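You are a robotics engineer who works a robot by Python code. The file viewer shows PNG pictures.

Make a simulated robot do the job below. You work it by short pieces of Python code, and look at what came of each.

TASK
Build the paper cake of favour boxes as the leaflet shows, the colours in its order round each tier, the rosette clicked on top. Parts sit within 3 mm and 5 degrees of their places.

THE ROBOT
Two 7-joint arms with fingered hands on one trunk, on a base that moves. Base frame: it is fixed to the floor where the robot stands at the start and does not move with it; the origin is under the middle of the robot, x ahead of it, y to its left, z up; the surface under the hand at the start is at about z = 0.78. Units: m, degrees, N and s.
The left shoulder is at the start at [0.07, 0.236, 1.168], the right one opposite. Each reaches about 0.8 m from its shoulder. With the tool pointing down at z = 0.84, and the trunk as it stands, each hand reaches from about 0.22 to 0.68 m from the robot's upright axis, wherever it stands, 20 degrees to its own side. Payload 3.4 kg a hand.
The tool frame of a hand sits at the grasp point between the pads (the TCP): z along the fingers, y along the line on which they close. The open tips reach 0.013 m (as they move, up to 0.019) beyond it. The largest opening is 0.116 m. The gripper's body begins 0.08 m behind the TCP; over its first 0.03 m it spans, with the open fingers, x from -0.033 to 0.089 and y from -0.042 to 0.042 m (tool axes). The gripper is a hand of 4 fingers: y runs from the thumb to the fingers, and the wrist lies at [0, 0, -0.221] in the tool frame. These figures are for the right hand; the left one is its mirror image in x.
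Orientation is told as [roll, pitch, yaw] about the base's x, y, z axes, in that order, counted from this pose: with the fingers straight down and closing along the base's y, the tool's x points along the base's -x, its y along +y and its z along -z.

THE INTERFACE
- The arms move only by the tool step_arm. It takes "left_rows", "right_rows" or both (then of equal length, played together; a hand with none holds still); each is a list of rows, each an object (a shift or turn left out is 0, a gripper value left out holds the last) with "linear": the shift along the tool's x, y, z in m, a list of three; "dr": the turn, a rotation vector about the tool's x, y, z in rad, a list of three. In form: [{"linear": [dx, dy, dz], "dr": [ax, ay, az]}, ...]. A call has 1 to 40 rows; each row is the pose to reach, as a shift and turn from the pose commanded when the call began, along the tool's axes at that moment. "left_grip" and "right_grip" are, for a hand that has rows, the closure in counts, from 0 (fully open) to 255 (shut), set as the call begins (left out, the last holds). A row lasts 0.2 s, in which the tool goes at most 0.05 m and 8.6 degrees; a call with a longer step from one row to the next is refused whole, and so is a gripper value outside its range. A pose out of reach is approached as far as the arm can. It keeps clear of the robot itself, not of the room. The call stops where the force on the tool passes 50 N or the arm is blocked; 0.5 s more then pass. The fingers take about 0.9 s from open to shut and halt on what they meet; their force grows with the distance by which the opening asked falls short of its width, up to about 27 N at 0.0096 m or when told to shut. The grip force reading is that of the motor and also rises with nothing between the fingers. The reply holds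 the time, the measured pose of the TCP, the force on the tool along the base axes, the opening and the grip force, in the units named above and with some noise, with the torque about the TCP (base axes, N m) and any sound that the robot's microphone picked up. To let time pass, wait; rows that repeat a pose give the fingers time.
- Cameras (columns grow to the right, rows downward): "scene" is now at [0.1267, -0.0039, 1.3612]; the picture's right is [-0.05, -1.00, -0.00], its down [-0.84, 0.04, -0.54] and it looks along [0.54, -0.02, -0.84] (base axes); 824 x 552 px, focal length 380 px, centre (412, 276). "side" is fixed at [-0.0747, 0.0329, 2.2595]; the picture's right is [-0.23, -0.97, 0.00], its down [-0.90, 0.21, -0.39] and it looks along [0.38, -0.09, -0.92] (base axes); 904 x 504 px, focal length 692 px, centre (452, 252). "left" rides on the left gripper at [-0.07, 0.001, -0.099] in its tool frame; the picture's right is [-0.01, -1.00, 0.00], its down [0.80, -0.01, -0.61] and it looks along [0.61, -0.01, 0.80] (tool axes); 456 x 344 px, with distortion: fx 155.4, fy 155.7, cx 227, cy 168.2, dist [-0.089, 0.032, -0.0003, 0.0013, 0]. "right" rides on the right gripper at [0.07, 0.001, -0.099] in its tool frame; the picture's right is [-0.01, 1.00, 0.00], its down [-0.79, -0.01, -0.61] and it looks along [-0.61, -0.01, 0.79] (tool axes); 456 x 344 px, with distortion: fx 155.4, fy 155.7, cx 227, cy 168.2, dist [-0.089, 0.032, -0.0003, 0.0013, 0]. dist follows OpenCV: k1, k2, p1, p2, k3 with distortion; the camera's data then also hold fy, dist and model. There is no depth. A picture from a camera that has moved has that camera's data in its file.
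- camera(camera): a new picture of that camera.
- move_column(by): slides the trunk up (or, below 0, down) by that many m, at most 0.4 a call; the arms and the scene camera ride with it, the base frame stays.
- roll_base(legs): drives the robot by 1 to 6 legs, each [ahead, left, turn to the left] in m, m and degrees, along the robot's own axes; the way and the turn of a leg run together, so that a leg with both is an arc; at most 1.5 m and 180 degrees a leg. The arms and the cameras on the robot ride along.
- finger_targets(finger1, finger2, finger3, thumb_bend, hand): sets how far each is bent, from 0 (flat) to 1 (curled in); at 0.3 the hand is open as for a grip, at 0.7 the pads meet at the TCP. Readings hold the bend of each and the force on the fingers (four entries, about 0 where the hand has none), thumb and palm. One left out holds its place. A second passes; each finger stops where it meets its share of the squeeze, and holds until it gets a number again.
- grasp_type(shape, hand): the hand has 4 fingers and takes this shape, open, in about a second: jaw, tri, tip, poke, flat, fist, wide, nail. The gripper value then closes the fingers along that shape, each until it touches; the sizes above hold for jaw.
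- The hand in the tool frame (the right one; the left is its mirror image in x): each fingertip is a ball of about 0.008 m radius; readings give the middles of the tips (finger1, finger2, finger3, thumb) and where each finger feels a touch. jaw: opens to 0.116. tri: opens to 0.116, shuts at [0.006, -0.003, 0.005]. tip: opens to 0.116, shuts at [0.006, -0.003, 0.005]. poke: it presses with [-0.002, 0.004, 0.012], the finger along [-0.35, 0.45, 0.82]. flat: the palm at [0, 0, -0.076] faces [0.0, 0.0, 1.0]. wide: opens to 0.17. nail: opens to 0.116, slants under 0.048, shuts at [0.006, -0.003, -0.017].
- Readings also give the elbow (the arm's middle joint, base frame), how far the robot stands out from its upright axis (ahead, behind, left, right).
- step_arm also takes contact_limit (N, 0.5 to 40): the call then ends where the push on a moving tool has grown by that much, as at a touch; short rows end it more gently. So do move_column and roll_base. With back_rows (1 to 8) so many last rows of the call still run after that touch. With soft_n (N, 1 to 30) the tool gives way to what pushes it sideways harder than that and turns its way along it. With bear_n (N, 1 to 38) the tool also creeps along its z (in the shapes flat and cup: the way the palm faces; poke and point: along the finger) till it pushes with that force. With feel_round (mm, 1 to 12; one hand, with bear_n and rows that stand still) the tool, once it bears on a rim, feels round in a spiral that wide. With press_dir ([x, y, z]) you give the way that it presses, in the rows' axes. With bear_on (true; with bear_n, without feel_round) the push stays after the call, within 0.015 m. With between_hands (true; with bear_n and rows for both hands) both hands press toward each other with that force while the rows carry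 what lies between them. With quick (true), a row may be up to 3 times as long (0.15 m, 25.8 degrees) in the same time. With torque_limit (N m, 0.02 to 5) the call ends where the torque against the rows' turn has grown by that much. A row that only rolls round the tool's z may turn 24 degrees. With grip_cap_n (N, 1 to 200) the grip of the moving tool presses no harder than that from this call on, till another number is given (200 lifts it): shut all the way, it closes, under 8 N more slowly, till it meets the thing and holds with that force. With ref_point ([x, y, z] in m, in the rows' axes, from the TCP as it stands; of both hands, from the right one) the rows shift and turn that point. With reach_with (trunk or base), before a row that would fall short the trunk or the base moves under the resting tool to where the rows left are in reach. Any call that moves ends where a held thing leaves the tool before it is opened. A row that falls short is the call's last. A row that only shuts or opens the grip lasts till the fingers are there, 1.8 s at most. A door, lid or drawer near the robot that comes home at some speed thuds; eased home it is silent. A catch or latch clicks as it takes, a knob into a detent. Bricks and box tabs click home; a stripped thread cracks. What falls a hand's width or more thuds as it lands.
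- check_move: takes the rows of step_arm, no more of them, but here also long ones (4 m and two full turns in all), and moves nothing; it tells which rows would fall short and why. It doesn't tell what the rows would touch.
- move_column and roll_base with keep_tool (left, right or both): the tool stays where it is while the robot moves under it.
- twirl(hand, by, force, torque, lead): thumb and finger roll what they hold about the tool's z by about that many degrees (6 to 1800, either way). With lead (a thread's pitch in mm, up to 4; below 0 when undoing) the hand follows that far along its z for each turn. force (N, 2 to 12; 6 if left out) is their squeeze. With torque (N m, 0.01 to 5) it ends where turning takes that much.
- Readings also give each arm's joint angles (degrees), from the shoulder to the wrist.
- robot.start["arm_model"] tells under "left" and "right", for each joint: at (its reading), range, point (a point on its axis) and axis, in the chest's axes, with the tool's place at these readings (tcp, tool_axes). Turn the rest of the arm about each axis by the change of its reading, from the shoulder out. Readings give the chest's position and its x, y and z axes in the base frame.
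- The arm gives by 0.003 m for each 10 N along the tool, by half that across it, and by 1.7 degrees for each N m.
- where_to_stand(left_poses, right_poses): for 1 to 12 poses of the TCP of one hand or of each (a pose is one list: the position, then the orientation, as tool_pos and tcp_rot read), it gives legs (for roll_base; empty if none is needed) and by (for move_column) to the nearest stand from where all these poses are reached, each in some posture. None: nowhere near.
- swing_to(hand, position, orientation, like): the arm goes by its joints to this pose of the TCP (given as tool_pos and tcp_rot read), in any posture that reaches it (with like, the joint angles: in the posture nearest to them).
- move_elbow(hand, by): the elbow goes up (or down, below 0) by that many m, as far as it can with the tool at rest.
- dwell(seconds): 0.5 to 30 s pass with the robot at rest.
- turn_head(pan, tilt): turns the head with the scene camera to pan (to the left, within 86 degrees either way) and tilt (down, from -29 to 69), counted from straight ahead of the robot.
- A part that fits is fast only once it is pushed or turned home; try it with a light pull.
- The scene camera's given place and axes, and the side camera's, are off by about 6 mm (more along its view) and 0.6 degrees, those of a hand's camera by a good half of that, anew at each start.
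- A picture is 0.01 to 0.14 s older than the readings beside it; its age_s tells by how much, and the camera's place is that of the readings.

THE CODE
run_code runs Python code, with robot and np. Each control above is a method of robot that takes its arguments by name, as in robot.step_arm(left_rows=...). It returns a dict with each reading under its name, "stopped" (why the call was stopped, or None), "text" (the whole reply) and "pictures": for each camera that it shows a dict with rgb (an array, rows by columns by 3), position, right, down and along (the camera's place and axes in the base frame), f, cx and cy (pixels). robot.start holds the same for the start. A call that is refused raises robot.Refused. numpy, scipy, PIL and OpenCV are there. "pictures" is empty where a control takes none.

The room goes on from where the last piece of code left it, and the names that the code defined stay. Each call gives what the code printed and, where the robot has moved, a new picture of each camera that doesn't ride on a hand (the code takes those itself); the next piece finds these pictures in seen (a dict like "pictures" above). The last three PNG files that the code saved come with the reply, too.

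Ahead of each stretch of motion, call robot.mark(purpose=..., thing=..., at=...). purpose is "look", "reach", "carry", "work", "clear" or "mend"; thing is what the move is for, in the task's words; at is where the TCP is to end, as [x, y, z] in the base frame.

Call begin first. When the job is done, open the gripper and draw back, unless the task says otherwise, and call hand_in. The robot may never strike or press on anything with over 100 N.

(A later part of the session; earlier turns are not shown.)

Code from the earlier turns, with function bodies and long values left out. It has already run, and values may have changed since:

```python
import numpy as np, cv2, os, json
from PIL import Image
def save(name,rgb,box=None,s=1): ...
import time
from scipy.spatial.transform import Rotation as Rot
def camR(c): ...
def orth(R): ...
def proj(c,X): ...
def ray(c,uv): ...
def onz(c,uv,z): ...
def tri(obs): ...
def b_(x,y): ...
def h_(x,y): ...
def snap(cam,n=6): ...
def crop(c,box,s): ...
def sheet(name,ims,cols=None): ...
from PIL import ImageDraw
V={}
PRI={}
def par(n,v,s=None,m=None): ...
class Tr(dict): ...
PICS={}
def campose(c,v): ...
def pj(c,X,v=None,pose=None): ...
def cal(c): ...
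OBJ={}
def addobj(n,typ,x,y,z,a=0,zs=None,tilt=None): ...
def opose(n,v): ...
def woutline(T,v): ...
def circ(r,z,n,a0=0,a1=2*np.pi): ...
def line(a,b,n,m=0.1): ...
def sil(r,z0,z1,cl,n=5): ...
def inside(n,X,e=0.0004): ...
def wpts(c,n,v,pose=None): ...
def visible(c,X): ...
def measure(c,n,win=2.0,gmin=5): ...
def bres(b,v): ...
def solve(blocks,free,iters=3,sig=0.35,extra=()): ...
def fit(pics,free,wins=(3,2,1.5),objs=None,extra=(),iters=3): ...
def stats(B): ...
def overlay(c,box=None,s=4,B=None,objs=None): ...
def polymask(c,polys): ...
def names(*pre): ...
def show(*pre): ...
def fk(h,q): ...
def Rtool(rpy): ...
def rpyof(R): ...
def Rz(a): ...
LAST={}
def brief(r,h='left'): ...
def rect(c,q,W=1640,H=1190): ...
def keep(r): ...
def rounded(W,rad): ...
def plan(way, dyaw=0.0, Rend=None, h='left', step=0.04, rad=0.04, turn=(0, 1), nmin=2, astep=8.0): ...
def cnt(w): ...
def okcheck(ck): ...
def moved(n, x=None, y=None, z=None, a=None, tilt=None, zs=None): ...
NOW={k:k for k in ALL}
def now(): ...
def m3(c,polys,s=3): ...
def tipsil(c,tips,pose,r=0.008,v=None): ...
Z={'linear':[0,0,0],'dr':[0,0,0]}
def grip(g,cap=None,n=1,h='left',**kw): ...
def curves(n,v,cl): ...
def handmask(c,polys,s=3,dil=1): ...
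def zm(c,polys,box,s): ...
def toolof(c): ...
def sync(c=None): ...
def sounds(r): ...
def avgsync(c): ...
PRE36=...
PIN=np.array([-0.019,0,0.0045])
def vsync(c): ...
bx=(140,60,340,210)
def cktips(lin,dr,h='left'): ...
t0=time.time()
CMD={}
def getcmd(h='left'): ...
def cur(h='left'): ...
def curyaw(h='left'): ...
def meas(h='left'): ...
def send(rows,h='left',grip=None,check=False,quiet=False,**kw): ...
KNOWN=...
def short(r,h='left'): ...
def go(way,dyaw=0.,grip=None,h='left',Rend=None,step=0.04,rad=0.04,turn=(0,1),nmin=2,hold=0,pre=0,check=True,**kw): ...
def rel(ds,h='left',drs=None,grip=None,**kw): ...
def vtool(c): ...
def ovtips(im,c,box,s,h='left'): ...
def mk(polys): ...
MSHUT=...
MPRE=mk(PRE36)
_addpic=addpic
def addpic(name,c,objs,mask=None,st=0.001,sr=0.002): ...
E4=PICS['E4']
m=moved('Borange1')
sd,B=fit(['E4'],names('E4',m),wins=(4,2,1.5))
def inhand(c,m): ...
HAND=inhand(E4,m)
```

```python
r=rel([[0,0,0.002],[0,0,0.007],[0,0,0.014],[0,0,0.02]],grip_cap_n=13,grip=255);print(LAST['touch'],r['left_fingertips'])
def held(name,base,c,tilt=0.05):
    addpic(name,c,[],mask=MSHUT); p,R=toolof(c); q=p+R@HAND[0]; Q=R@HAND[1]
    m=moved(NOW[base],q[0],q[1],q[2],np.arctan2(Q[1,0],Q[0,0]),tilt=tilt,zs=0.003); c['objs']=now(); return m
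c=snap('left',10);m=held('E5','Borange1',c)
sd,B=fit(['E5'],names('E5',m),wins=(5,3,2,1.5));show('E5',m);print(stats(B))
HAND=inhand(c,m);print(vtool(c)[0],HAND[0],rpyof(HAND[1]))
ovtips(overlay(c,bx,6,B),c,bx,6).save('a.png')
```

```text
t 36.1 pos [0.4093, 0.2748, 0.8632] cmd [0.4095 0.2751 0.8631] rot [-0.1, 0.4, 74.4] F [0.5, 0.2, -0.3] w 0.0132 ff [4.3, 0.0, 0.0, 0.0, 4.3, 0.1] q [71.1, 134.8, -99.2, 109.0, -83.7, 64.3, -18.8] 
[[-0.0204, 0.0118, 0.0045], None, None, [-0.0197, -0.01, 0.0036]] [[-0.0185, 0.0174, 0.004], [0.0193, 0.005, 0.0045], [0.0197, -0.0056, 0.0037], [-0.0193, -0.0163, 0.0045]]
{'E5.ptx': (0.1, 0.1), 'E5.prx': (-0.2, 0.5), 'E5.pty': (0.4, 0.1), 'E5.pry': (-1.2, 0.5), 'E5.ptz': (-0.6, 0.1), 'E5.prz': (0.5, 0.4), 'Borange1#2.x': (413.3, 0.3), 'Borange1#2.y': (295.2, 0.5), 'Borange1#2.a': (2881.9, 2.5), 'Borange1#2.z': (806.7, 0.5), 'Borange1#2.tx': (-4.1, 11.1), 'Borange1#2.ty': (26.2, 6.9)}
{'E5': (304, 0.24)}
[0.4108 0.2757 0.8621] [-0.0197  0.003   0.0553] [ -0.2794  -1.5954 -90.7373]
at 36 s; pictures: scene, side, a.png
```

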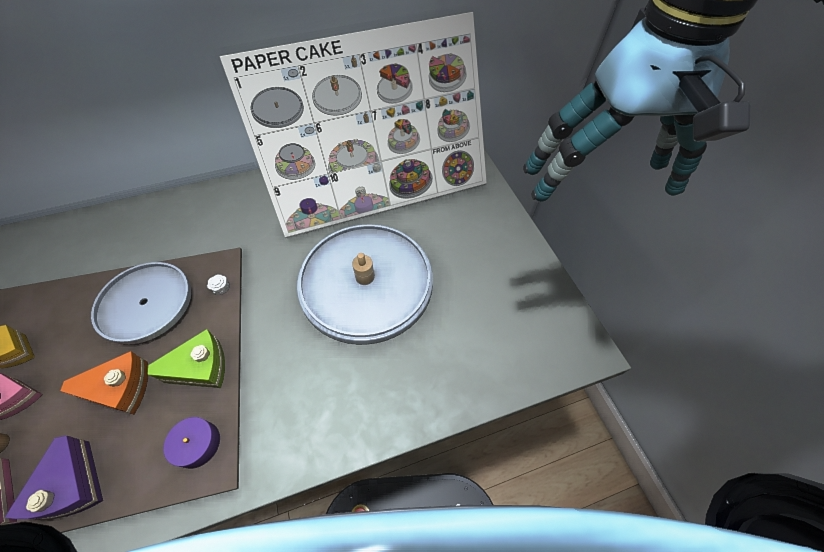

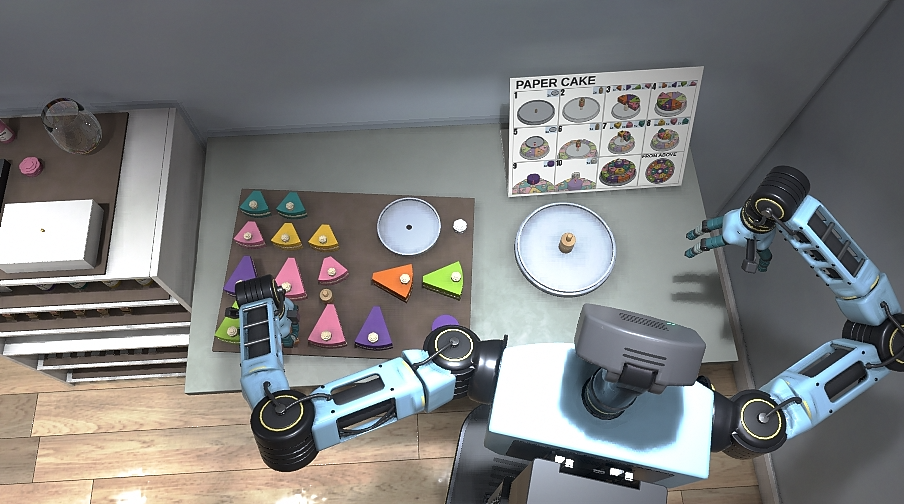

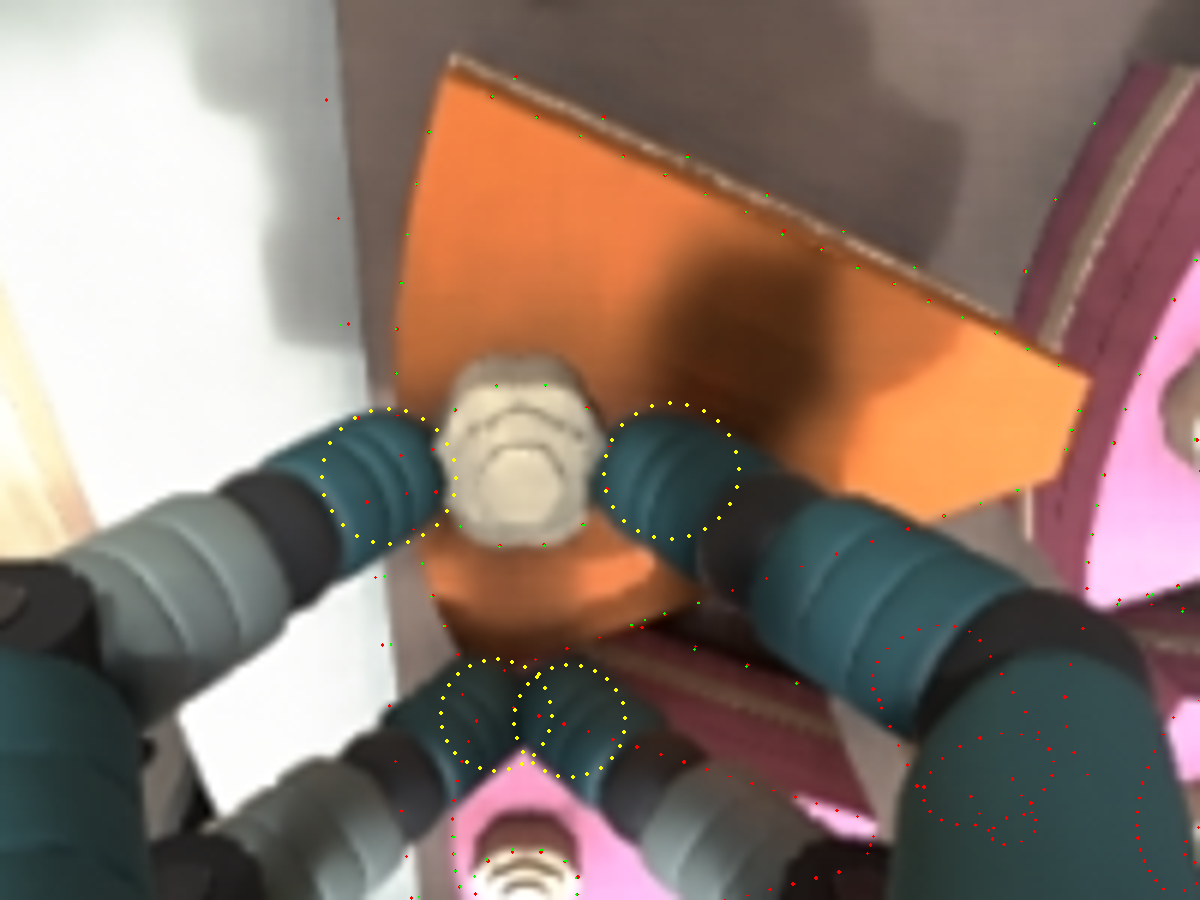

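```python
A_LOW={'Borange1':36,'purpleA':-9,'Bgreen2':-54,'pinkA':-99,'Borange2':-144,'purpleB':171,'Bgreen1':126,'pinkB':81}
RARC={'B':0.1060}
def slot(T,a,out=0.,up=0.):
    pl=NOW['bp' if T=='B' else 'sp']; z=V[OBJ[pl]['z']]+(0 if T=='B' else V['sp.f'])
    r_=RARC[T]-(V[T+'.R']-V[T+'.rk'])+out; a_=np.radians(a)
    return np.array([V[pl+'.x']+r_*np.cos(a_),V[pl+'.y']+r_*np.sin(a_),z+up]),Rz(a)
def toolfor(q,Q):
    R=Q@HAND[1].T; return q-R@HAND[0],R
p0=cur()[0]; pt,Rt=toolfor(*slot('B',36,0.004,0.025)); pf=toolfor(*slot('B',36))[0]; print(pt,rpyof(Rt))
robot.mark(purpose='carry',thing='first orange wedge to the lower tier',at=[float(x) for x in pf])
r=go([[p0[0],p0[1],0.935],[pt[0],pt[1],0.935],pt],dyaw=rpyof(Rt)[2]-curyaw(),Rend=Rt,rad=0.045,turn=(0.08,0.88),grip_cap_n=16,grip=255)
c=snap('left',10);m=held('E6','Borange1',c)
sd,B=fit(['E6'],names('E6',m),wins=(5,3,2,1.5));show('E6',m);print(stats(B))
HAND=inhand(c,m);print(vtool(c)[0],rpyof(vtool(c)[1]),HAND[0],rpyof(HAND[1]))
overlay(c,None,3,B).save('a.png')
```

```text
[ 0.5517 -0.2965  0.8759] [ -1.5917  -0.2999 -54.737 ]
t 41.7 pos [0.5511, -0.2974, 0.8751] cmd [ 0.5517 -0.2965  0.8759] rot [-1.5, -0.3, -55.0] F [-0.8, -0.1, -0.3] w 0.0121 ff [5.9, 0.0, 0.0, 0.0, 5.8, 0.1] q [70.6, 36.2, -75.5, 90.5, -104.4, 91.8, -67.7] 
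{'E6.ptx': (-1.8, 0.1), 'E6.prx': (-1.5, 0.3), 'E6.pty': (0.9, 0.1), 'E6.pry': (0.2, 0.6), 'E6.ptz': (-0.2, 0.1), 'E6.prz': (0.2, 0.3), 'Borange1#3.x': (564.0, 0.7), 'Borange1#3.y': (-313.7, 0.4), 'Borange1#3.a': (622.5, 2.5), 'Borange1#3.z': (819.8, 0.7), 'Borange1#3.tx': (-6.8, 8.2), 'Borange1#3.ty': (-5.8, 16.3)}
{'E6': (397, 0.24)}
[ 0.5502 -0.2966  0.8757] [ -1.492   -0.4594 -54.887 ] [-0.0215  0.0029  0.056 ] [  0.0635  -1.5417 -90.5509]
at 42 s; pictures: scene, side, a.png
```

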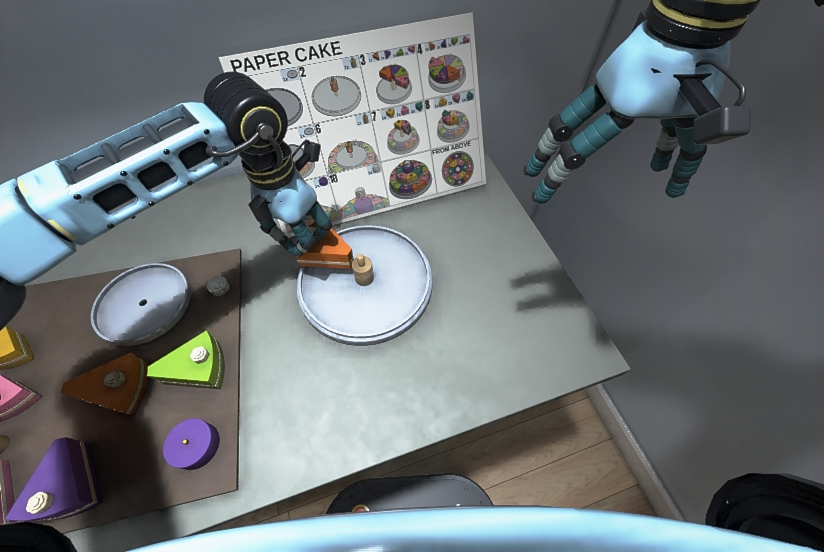

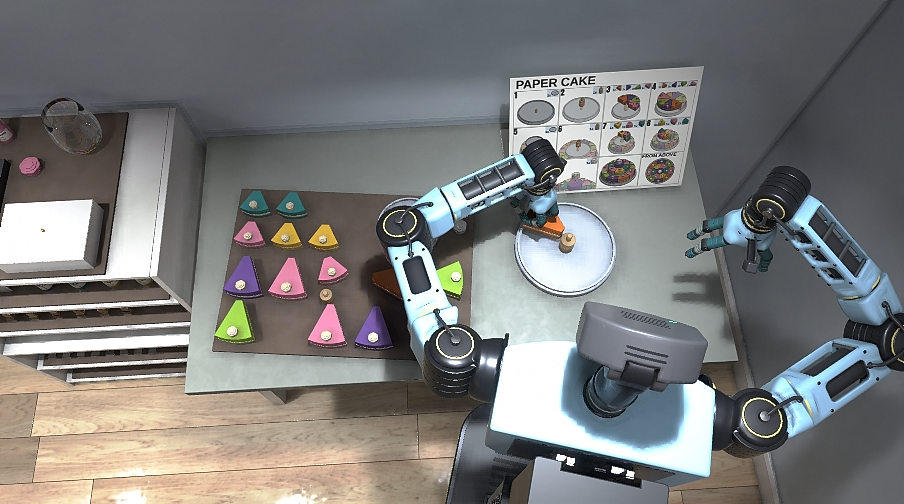

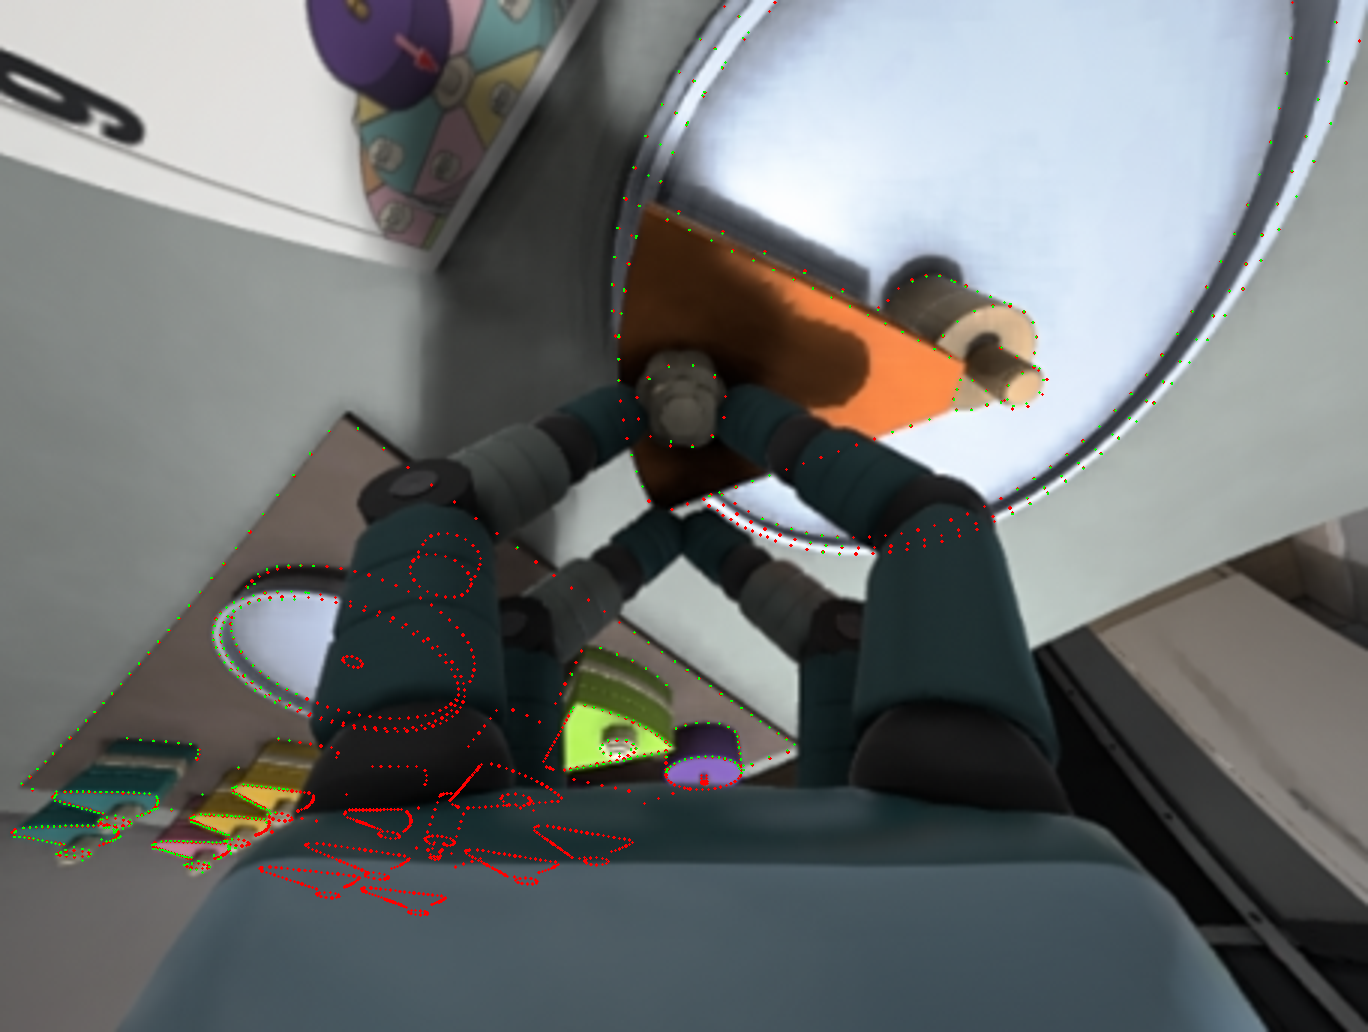

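```python
def robmask(c,hands=('left',)):
    m=np.zeros(c['rgb'].shape[:2],np.uint8); cc=cal(c); caps=[]
    Rc=np.array(LAST['chest axes']);pc=np.array(LAST['chest position'])
    for h in hands:
        p,R=meas(h); J=fk(h,LAST[h+'_joint angles'])[2]@Rc.T+pc
        if np.linalg.norm(J[3]-np.array(LAST[h+'_elbow']))>0.03: J=fk(h,LAST[h+'_joint angles'])[2]@Rc+pc
        T=lambda v:p+R@np.array(v,float); sx=-1 if h=='left' else 1
        caps+=[(J[0],J[1],0.075),(J[1],J[3],0.06),(J[3],J[3]-[0,0,0.03],0.07),(J[3],J[5],0.048),(J[5],T([0,0,-0.15]),0.047),(T([0,-0.017,-0.105]),T([0,0.017,-0.105]),0.036),(T([sx*0.03,0,-0.12]),T([sx*0.075,0,-0.10]),0.02),(T([-sx*0.04,0,-0.10]),T([-sx*0.045,0,-0.07]),0.012)]
        for t in LAST[h+'_fingertips']:
            s=np.sign(t[1]); kn_=[t[0],s*(0.040+0.25*abs(t[1])),-0.030]
            caps+=[(T(t),T(kn_),0.0105),(T(kn_),T([t[0],s*0.03,-0.08]),0.013)]
    for a,b,r in caps:
        for X in np.linspace(a,b,max(3,int(np.linalg.norm(a-b)/r*3))):
            d=X-cc['position'];L=np.linalg.norm(d);d/=L
            if L<r*1.2 or d@cc['along']<0.35: continue
            e1=np.cross(d,[1,0,0.]);e1/=np.linalg.norm(e1);e2=np.cross(d,e1);th=np.linspace(0,6.283,16)
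            Q=X+r/np.sqrt(1-(r/L)**2)*(np.outer(np.cos(th),e1)+np.outer(np.sin(th),e2))
            if ((Q-cc['position'])@cc['along']).min()<0.02: continue
            cv2.fillConvexPoly(m,cv2.convexHull(np.clip(proj(cc,Q),-3000,3000).astype(np.int32)),1)
    if c['cam']=='scene': m[500:,:]=1
    else: m[322:,420:720]=1
    return m.astype(bool)
NP=[0]
def ext(cams=('scene','side'),n=4):
    out=[]
    for k in cams:
        NP[0]+=1;nm=f'X{NP[0]}{k[:2]}';c=snap(k,n);addpic(nm,c,now(),st=0.0005,sr=0.001);c['mask']=robmask(c);out.append(nm)
    return out
def shown(c,box,s,B=None):
    im=overlay(c,box,s,B)
    if c['mask'] is not None:
        mm=np.array(Image.fromarray(c['mask'].astype(np.uint8)*255).crop(box).resize(im.size))>0;a=np.array(im);a[mm]=(a[mm]*0.6+np.array([0,0,90])).astype(np.uint8);im=Image.fromarray(a)
    return im
X=ext()
sd,B=fit(['E6']+X,names('E6',m,*X),wins=(2,1.5,1.2));show('E6',m,*X);print(stats(B))
HAND=inhand(c,m);print(HAND[0],rpyof(HAND[1]))
sheet('a.png',[shown(PICS[X[0]],(250,160,450,360),4,B),shown(PICS[X[1]],(480,160,640,320),5,B)])
```

```text
{'E6.ptx': (-1.8, 0.1), 'E6.prx': (-1.3, 0.3), 'E6.pty': (0.8, 0.1), 'E6.pry': (0.3, 0.6), 'E6.ptz': (-0.2, 0.1), 'E6.prz': (0.1, 0.2), 'Borange1#3.x': (564.5, 0.3), 'Borange1#3.y': (-314.1, 0.3), 'Borange1#3.a': (621.5, 2.2), 'Borange1#3.z': (820.3, 0.3), 'Borange1#3.tx': (-12.3, 6.3), 'Borange1#3.ty': (-19.1, 7.7), 'X1sc.ptx': (0.0, 0.2), 'X1sc.prx': (-0.1, 0.4), 'X1sc.pty': (0.1, 0.3), 'X1sc.pry': (-0.2, 0.4), 'X1sc.ptz': (-0.2, 0.2), 'X1sc.prz': (0.1, 0.3)}
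{'E6': (393, 0.24), 'X1sc': (436, 0.16), 'X2si': (731, 0.11)}
[-0.022   0.0031  0.0555] [  0.7737  -1.9743 -90.5009]
at 42 s; pictures: a.png
```

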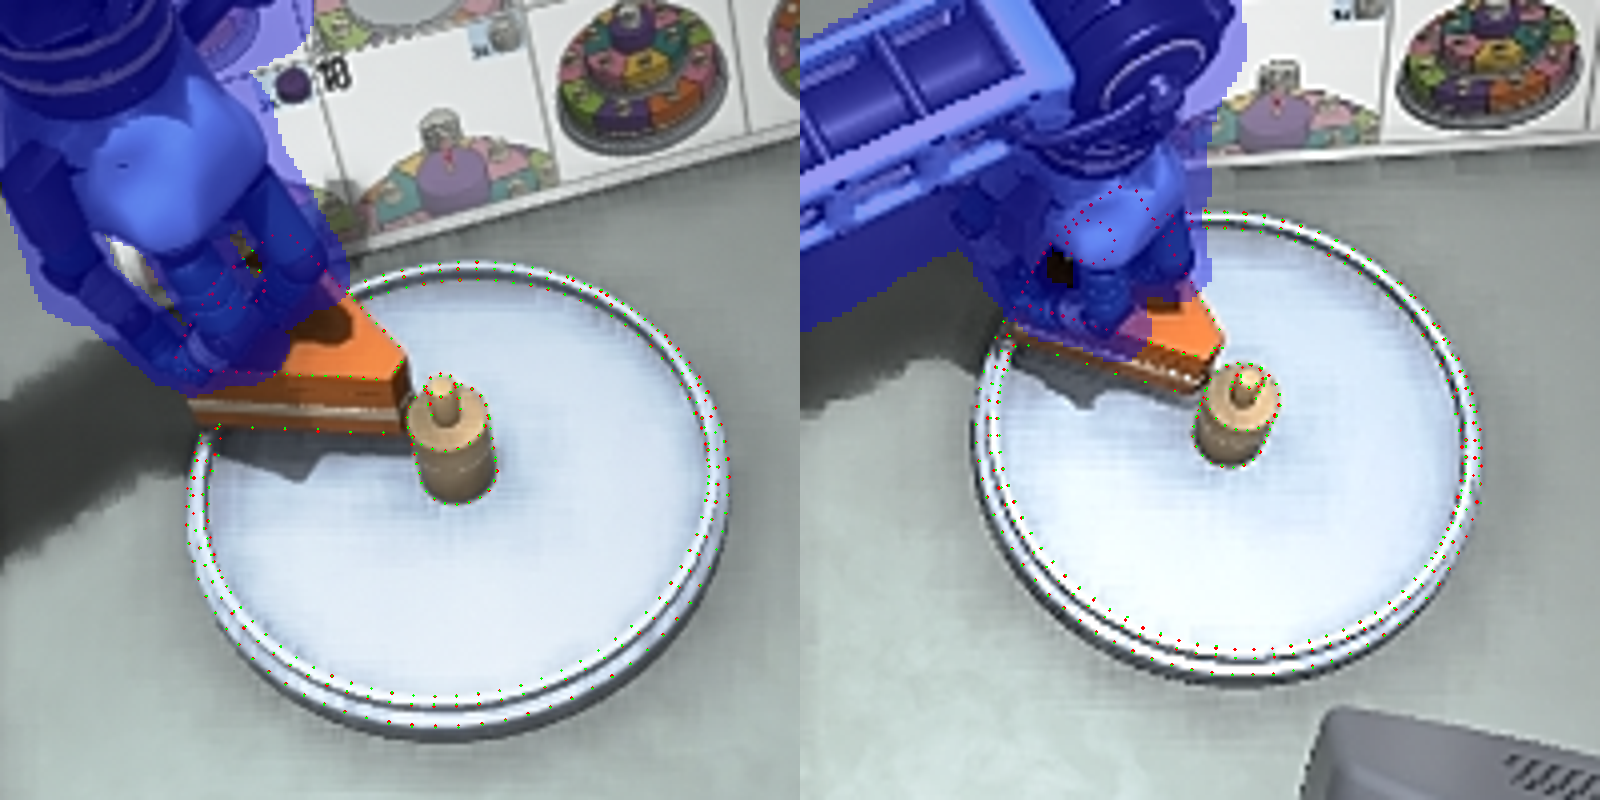

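```python
def servo(m,poses,**kw):
    q,Q=opose(m,V); p0,R0_=cur(); rows=[]
    for qd,Qd in poses:
        dR=Qd@Q.T; p=qd+dR@(p0-q); R=dR@R0_
        rows.append({'linear':[float(x) for x in R0_.T@(p-p0)],'dr':[float(x) for x in Rot.from_matrix(R0_.T@R).as_rotvec()]})
    return send(rows,**kw)
def polar(m,T=None):
    T=T or OBJ[m]['typ']; pl=NOW['bp' if T=='B' else 'sp']; q,Q=opose(m,V); d=q[:2]-[V[pl+'.x'],V[pl+'.y']]
    z0=V[OBJ[pl]['z']]+(0 if T=='B' else V['sp.f']); ang=np.degrees(np.arctan2(d[1],d[0])); yaw=np.degrees(np.arctan2(Q[1,0],Q[0,0]))
    tl=np.degrees(np.arcsin(Q[2,:2]))
    return f"{m}: arc {1000*(np.hypot(*d)+V[T+'.R']-V[T+'.rk']):.1f} ang {ang:.2f} yaw {yaw:.2f} dz {1000*(q[2]-z0):.1f} tilt(out up,ccw up) {tl[0]:.1f} {tl[1]:.1f}"
print(polar(m))
seq=[(0.002,0.020),(0.0005,0.016),(0,0.012),(0,0.008),(0,0.0045),(0,0.002),(0,0.0005),(0,-0.0005),(0,-0.0015)]
r=servo(m,[slot('B',36,o,u) for o,u in seq],contact_limit=2.5)
def look(name,base,extra=('scene','side'),wins=(4,2,1.5,1.2),tilt=0.05):
    global HAND
    c=snap('left',8);m=held(name,base,c,tilt);X=ext(extra)
    sd,B=fit([name],names(name,m),wins=wins[:2]); sd,B=fit([name]+X,names(name,m,*X),wins=wins[1:])
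    HAND=inhand(c,m);print(stats(B),'sd',[round(sd[m+'.'+a]*1000,1) for a in('x','y','z','a','tx','ty') if m+'.'+a in sd]);print('  tool',vtool(c)[0],'in hand',HAND[0],rpyof(HAND[1]))
    if OBJ[m]['typ'] in('B','S'): print('  ',polar(m))
    return m,c,X,B
m,c,X,B=look('E7','Borange1')
overlay(c,(130,0,456,230),4,B).save('a.png')
```

```text
Borange1#3: arc 108.8 ang 34.92 yaw 35.61 dz 24.7 tilt(out up,ccw up) 0.5 -1.2
t 43.7 pos [0.5499, -0.2974, 0.8504] cmd [ 0.5494 -0.2975  0.8501] rot [-2.3, 1.0, -54.3] F [-0.2, -0.2, 0.9] w 0.0122 ff [6.1, 0.1, 0.0, 0.0, 6.6, 0.0] q [68.7, 34.9, -76.7, 87.6, -105.0, 90.0, -68.5] 
{'E7': (307, 0.25), 'X3sc': (427, 0.17), 'X4si': (746, 0.11)} sd [np.float64(0.4), np.float64(0.3), np.float64(0.4), np.float64(2.2), np.float64(6.2), np.float64(8.6)]
  tool [ 0.5489 -0.2967  0.8513] in hand [-0.0233  0.003   0.0548] [  2.1395  -1.8304 -90.5999]
   Borange1#4: arc 107.2 ang 35.44 yaw 36.33 dz 0.5 tilt(out up,ccw up) -0.3 -1.2
at 44 s; pictures: scene, side, a.png
```

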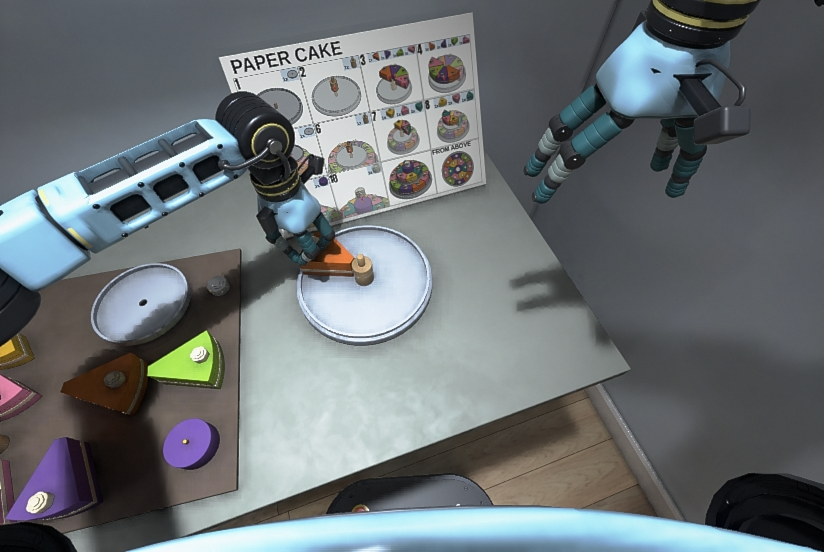

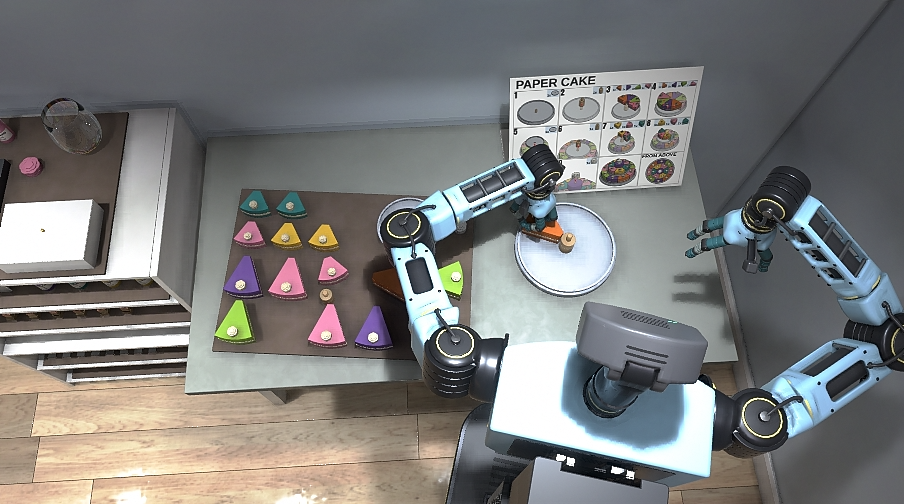

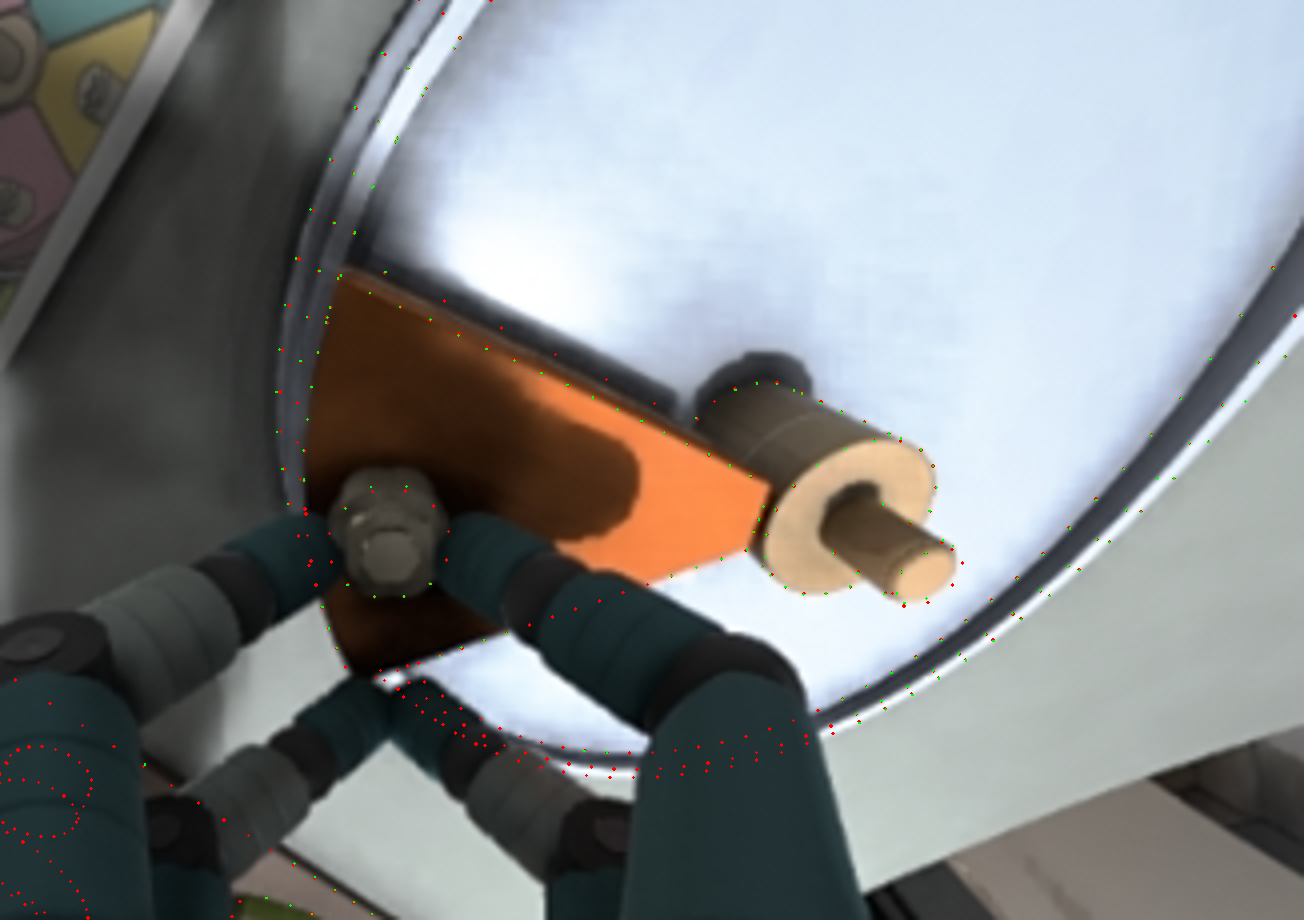

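```python
a_=np.radians(36);er=np.array([np.cos(a_),np.sin(a_),0]);et=np.array([-np.sin(a_),np.cos(a_),0])
r=rel([-0.001*er+0.0004*et]*2)
def release(up=0.05,w_=0.036):
    zs=[0,0.0006,0.003,0.011,0.026,0.042,0.05]
    return rel([[0,0,z*up/0.05] if z>0.004 else [0,0,z] for z in zs],grip=cnt(w_))
p=cur()[0];robot.mark(purpose='clear',thing='first orange wedge',at=[p[0],p[1],p[2]+0.05])
r=release()
def placed(name,base,z='bp.z',mask=None):
    c=snap('left',8);m=moved(NOW[base],z=z);addpic(name,c,now(),mask=MPRE if mask is None else mask);X=ext()
    sd,B=fit([name]+X,names(name,m,*X),wins=(3,2,1.5,1.2));print(stats(B));print(polar(m));return m,c,X,B
m,c,X,B=placed('E8','Borange1')
sheet('a.png',[overlay(c,(130,0,380,200),4,B),overlay(PICS[X[0]],(270,190,450,360),4.5,B)])
```

```text
t 44.5 pos [0.5487, -0.298, 0.8503] cmd [ 0.5484 -0.2977  0.8501] rot [-2.2, 0.9, -54.3] F [0.7, -1.1, 2.4] w 0.0122 ff [13.1, 0.1, 0.0, 0.0, 13.1, 0.0] q [68.6, 35.0, -76.7, 87.9, -105.2, 89.9, -68.2] 
t 47.1 pos [0.5493, -0.298, 0.8998] cmd [ 0.5484 -0.2977  0.9001] rot [-2.2, 1.0, -54.2] F [-0.1, -0.1, 0.3] w 0.0355 ff [0.0, 0.0, 0.1, 0.1, 0.0, 0.1] q [72.8, 35.6, -74.3, 90.1, -101.7, 95.3, -66.9] 
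{'E8': (477, 0.26), 'X5sc': (449, 0.17), 'X6si': (736, 0.11)}
Borange1#5: arc 106.4 ang 36.01 yaw 36.24 dz 0.0 tilt(out up,ccw up) 0.0 0.0
at 47 s; pictures: scene, side, a.png
```

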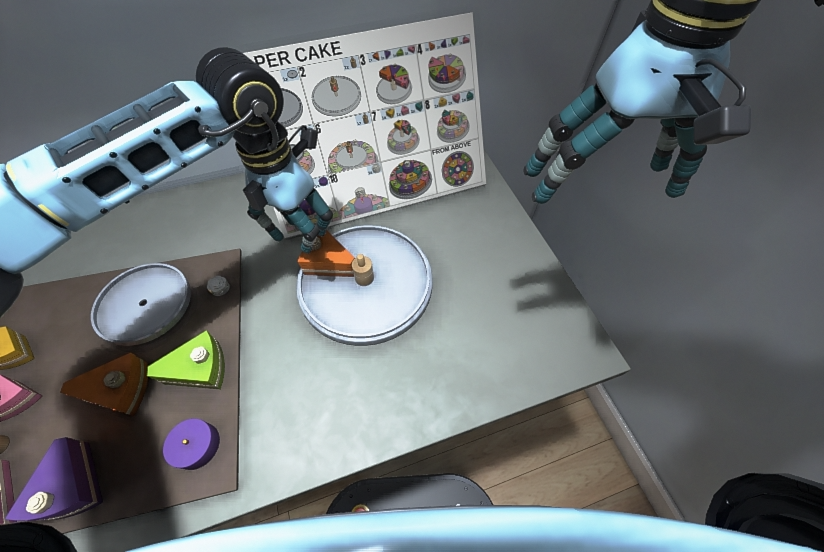

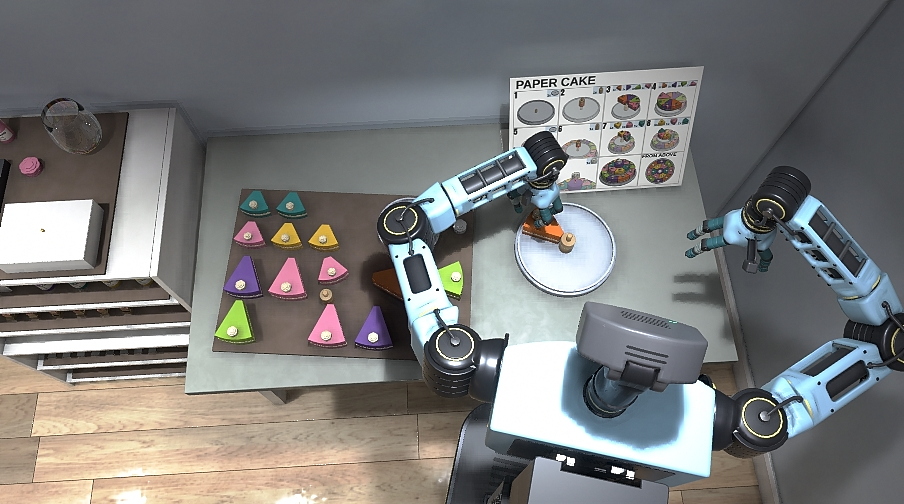

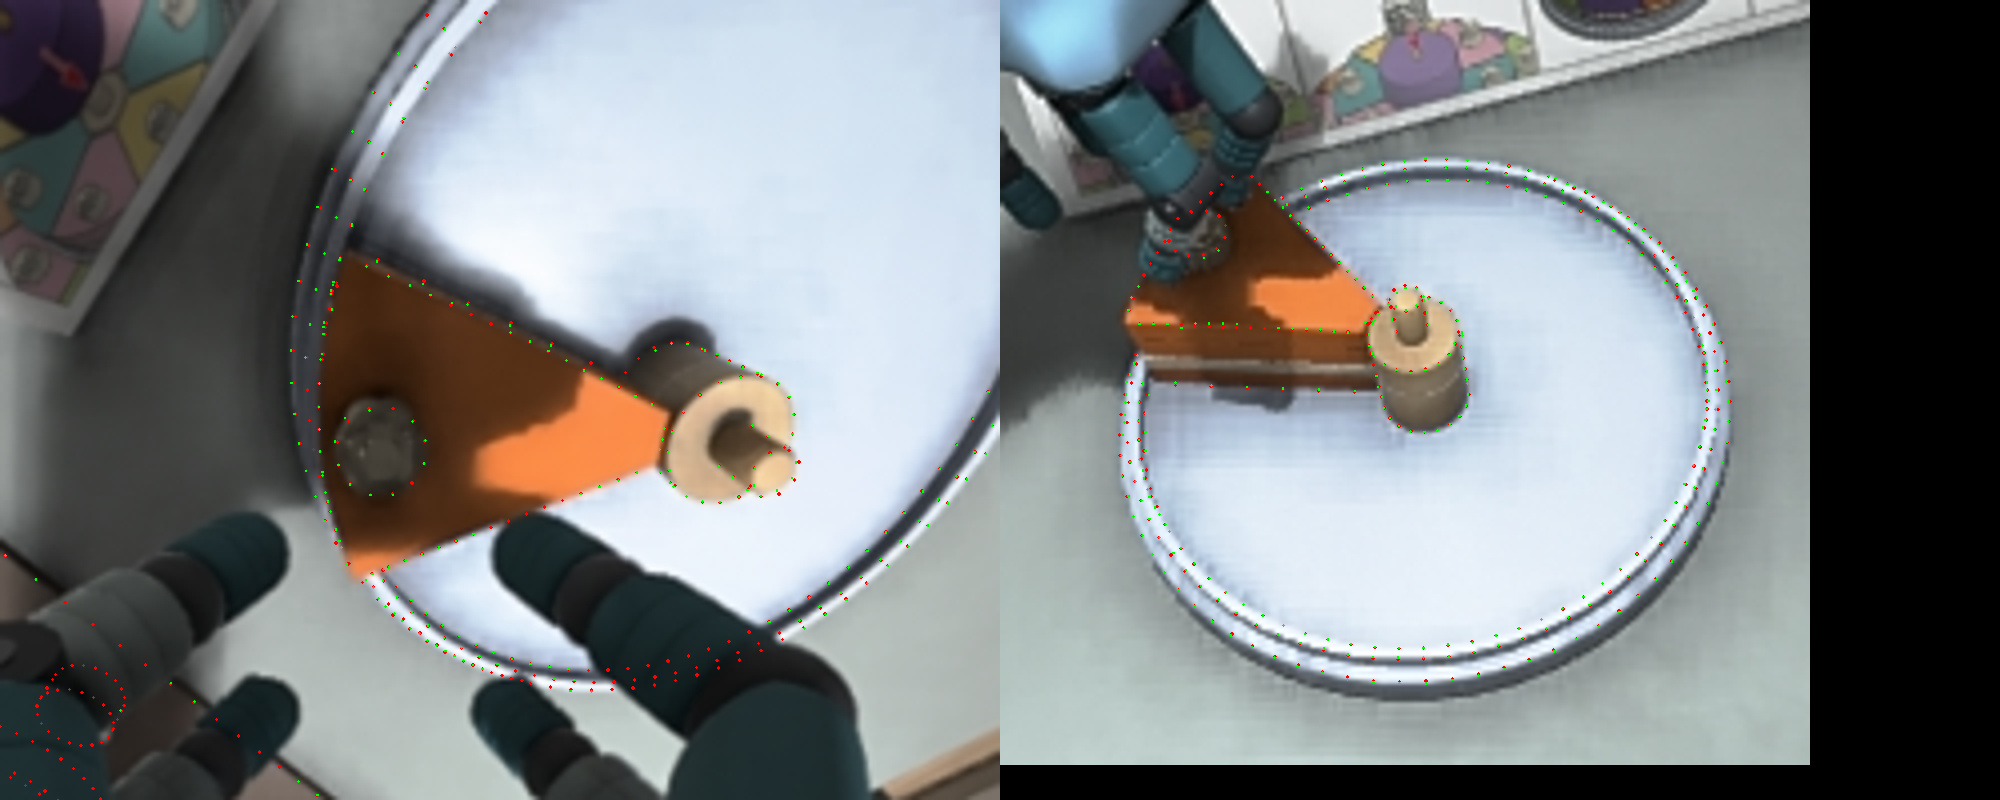

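```python
def wrap(a): return (a+180)%360-180
YAW=[curyaw()]   # unwrapped yaw of the hand
def turnto(y):
    y0=YAW[0]+wrap(curyaw()-YAW[0]); return y-y0
def graspose(m,sgn,tilt=0.,dz=0.006):
    T=OBJ[m]['typ'];q,Q=opose(m,V);a=np.degrees(V[m+'.a']);R=Rtool([0,0,a+sgn*90])@Rot.from_rotvec([0,np.radians(tilt),0]).as_matrix()
    g=q+[0,0,V[T+'.h']+0.0035+dz]
    return g-R@PIN,R
def reach(base,sgn,yaw,thing,tilt=0.,zt=0.91,up=0.022,w_=0.036,via=()):
    m=NOW[base];pg,R=graspose(m,sgn,tilt);p0=cur()[0]
    robot.mark(purpose='reach',thing=thing,at=[float(x) for x in pg])
    y=yaw+wrap(np.degrees(V[m+'.a'])+sgn*90-yaw);d=pg[:2]-p0[:2];d/=np.linalg.norm(d)
    r=go([[*(p0[:2]+d*0.03),max(zt,p0[2])],*via,[*(pg[:2]-d*0.01),zt],pg+[0,0,up]],dyaw=turnto(y),Rend=R,rad=0.05,step=0.045,turn=(0,0.92),grip=cnt(w_));YAW[0]=y
    return spot(base)
def spot(base):
    NP[0]+=1;nm=f'H{NP[0]}';c=snap('left',8);old=NOW[base];m=moved(old);addpic(nm,c,now(),mask=MPRE)
    sd,B=fit([nm],names(nm,m),wins=(4,2,1.5,1.2));n=sum(len(b['i']) for b in B if b['n']==m)
    print(stats(B),'points on it',n,'moved by',[round((V[m+'.'+a]-V[old+'.'+a])*1000,1) for a in 'xya' if m+'.'+a in V],'tool-cmd',(vtool(c)[0]-cur()[0])*1000)
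    return m,c,B
m,c,B=reach('Bpurple2',-1,75,'first purple wedge of the lower tier')
overlay(c,None,3,B).save('a.png')
```

```text
t 52.5 pos [0.5373, 0.3449, 0.8644] cmd [0.5383 0.3445 0.8654] rot [0.0, 0.2, 74.7] F [0.5, 0.1, 0.1] w 0.0355 ff [0.1, 0.1, 0.0, 0.0, 0.1, 0.0] q [61.5, 106.1, -89.1, 66.4, -71.2, 69.2, -33.4] 
{'H7': (319, 0.17)} points on it 55 moved by [np.float64(0.2), np.float64(-0.4), np.float64(2.0)] tool-cmd [ 0.3445  1.5732 -1.456 ]
at 52 s; pictures: scene, side, a.png
```

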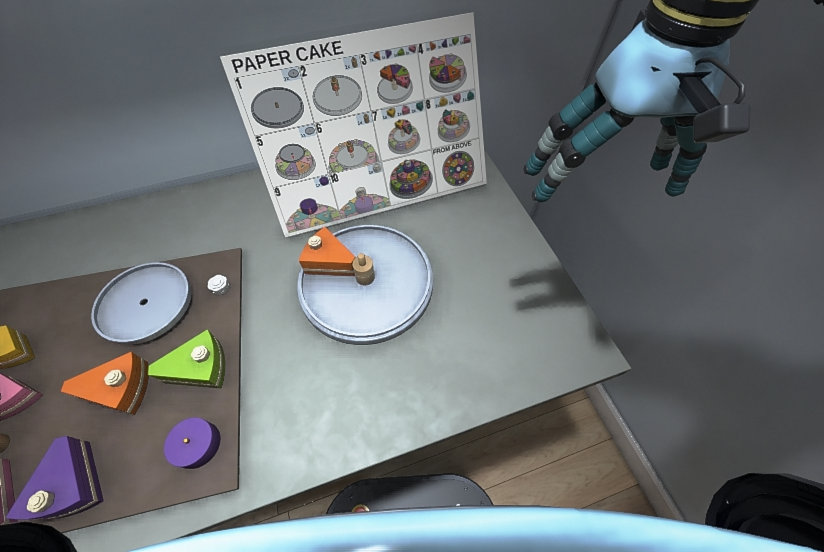

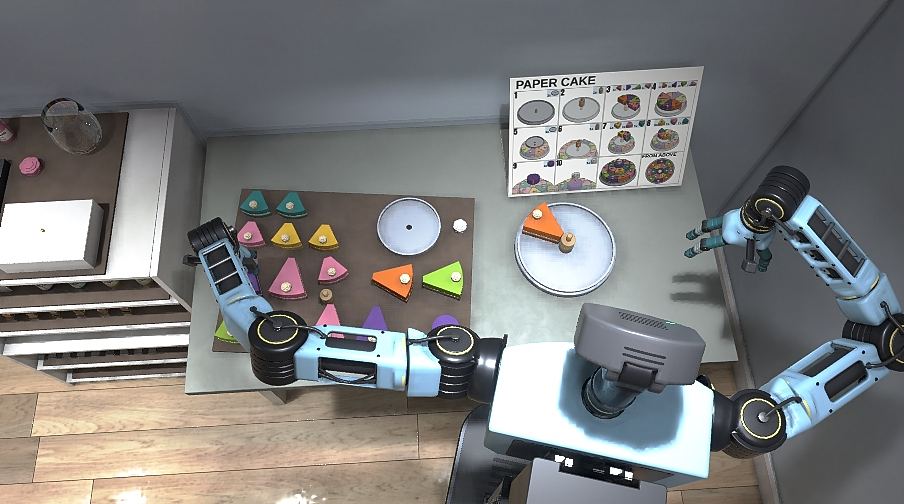

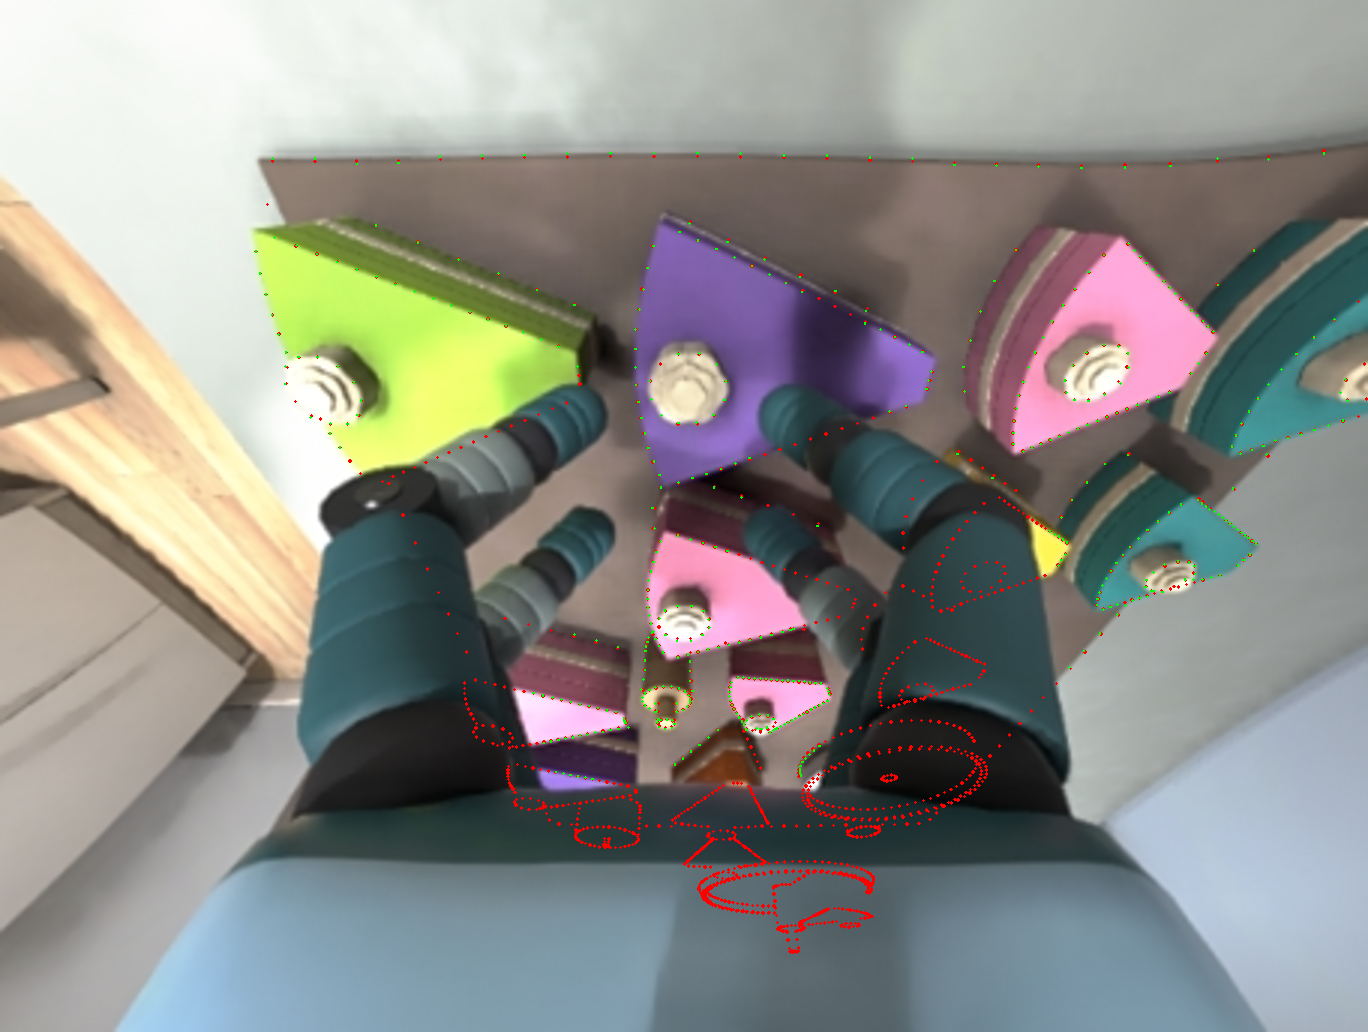

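```python
PIN=np.array([-0.0197,0.0008,0.0045])
def take(base,c,sgn,tilt=0.,cap=12,dz=0.006):
    global HAND
    m=NOW[base];pg,Rg=graspose(m,sgn,tilt,dz);p,R=vtool(c);d=pg-p;dr=Rot.from_matrix(Rg@R.T).as_rotvec()
    if np.hypot(d[0],d[1])>0.008 or np.linalg.norm(dr)>0.1: print('large correction',d,dr);raise RuntimeError('look first')
    f=[(0.7,0.15),(1,0.45),(1,0.78),(1,0.95),(1,1)]
    rel([[d[0]*a,d[1]*a,d[2]*b] for a,b in f],drs=[dr*a for a,b in f])
    r=send([Z],grip=255,grip_cap_n=cap);print('  touch',LAST['touch'])
    NP[0]+=1;nm=f'H{NP[0]}';c=snap('left',8);m2=moved(m);addpic(nm,c,now(),mask=MSHUT)
    sd,B=fit([nm],names(nm,m2),wins=(4,2,1.5,1.2));HAND=inhand(c,m2)
    print(stats(B),'shifted',[round((V[m2+'.'+a]-V[m+'.'+a])*1000,1) for a in 'xya'],'in hand',HAND[0],rpyof(HAND[1]))
    return m2,c,B
m,c,B=take('Bpurple2',c,-1)
ovtips(overlay(c,bx,6,B),c,bx,6).save('a.png')
```

```text
t 53.8 pos [0.5389, 0.341, 0.8433] cmd [0.5388 0.3417 0.8449] rot [0.0, -0.3, 74.5] F [0.4, -0.3, -0.3] w 0.0355 ff [0.0, 0.0, 0.1, 0.0, 0.0, 0.1] q [60.6, 104.6, -91.7, 66.3, -70.0, 65.7, -33.0] 
t 55.2 pos [0.5386, 0.3411, 0.8434] cmd [0.5388 0.3417 0.8449] rot [0.0, -0.3, 74.5] F [-0.8, 0.0, -0.3] w 0.0096 ff [0.1, 0.1, 0.0, 0.1, 0.4, 0.0] q [60.6, 104.6, -91.7, 66.3, -70.0, 65.7, -33.0] 
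  touch [None, None, None, [-0.02, -0.0091, 0.0043]]
{'H8': (272, 0.17)} shifted [np.float64(-1.3), np.float64(1.1), np.float64(52.0)] in hand [-0.0205  0.0027  0.0565] [ -0.3133  -0.0137 -93.0786]
at 55 s; pictures: scene, side, a.png
```

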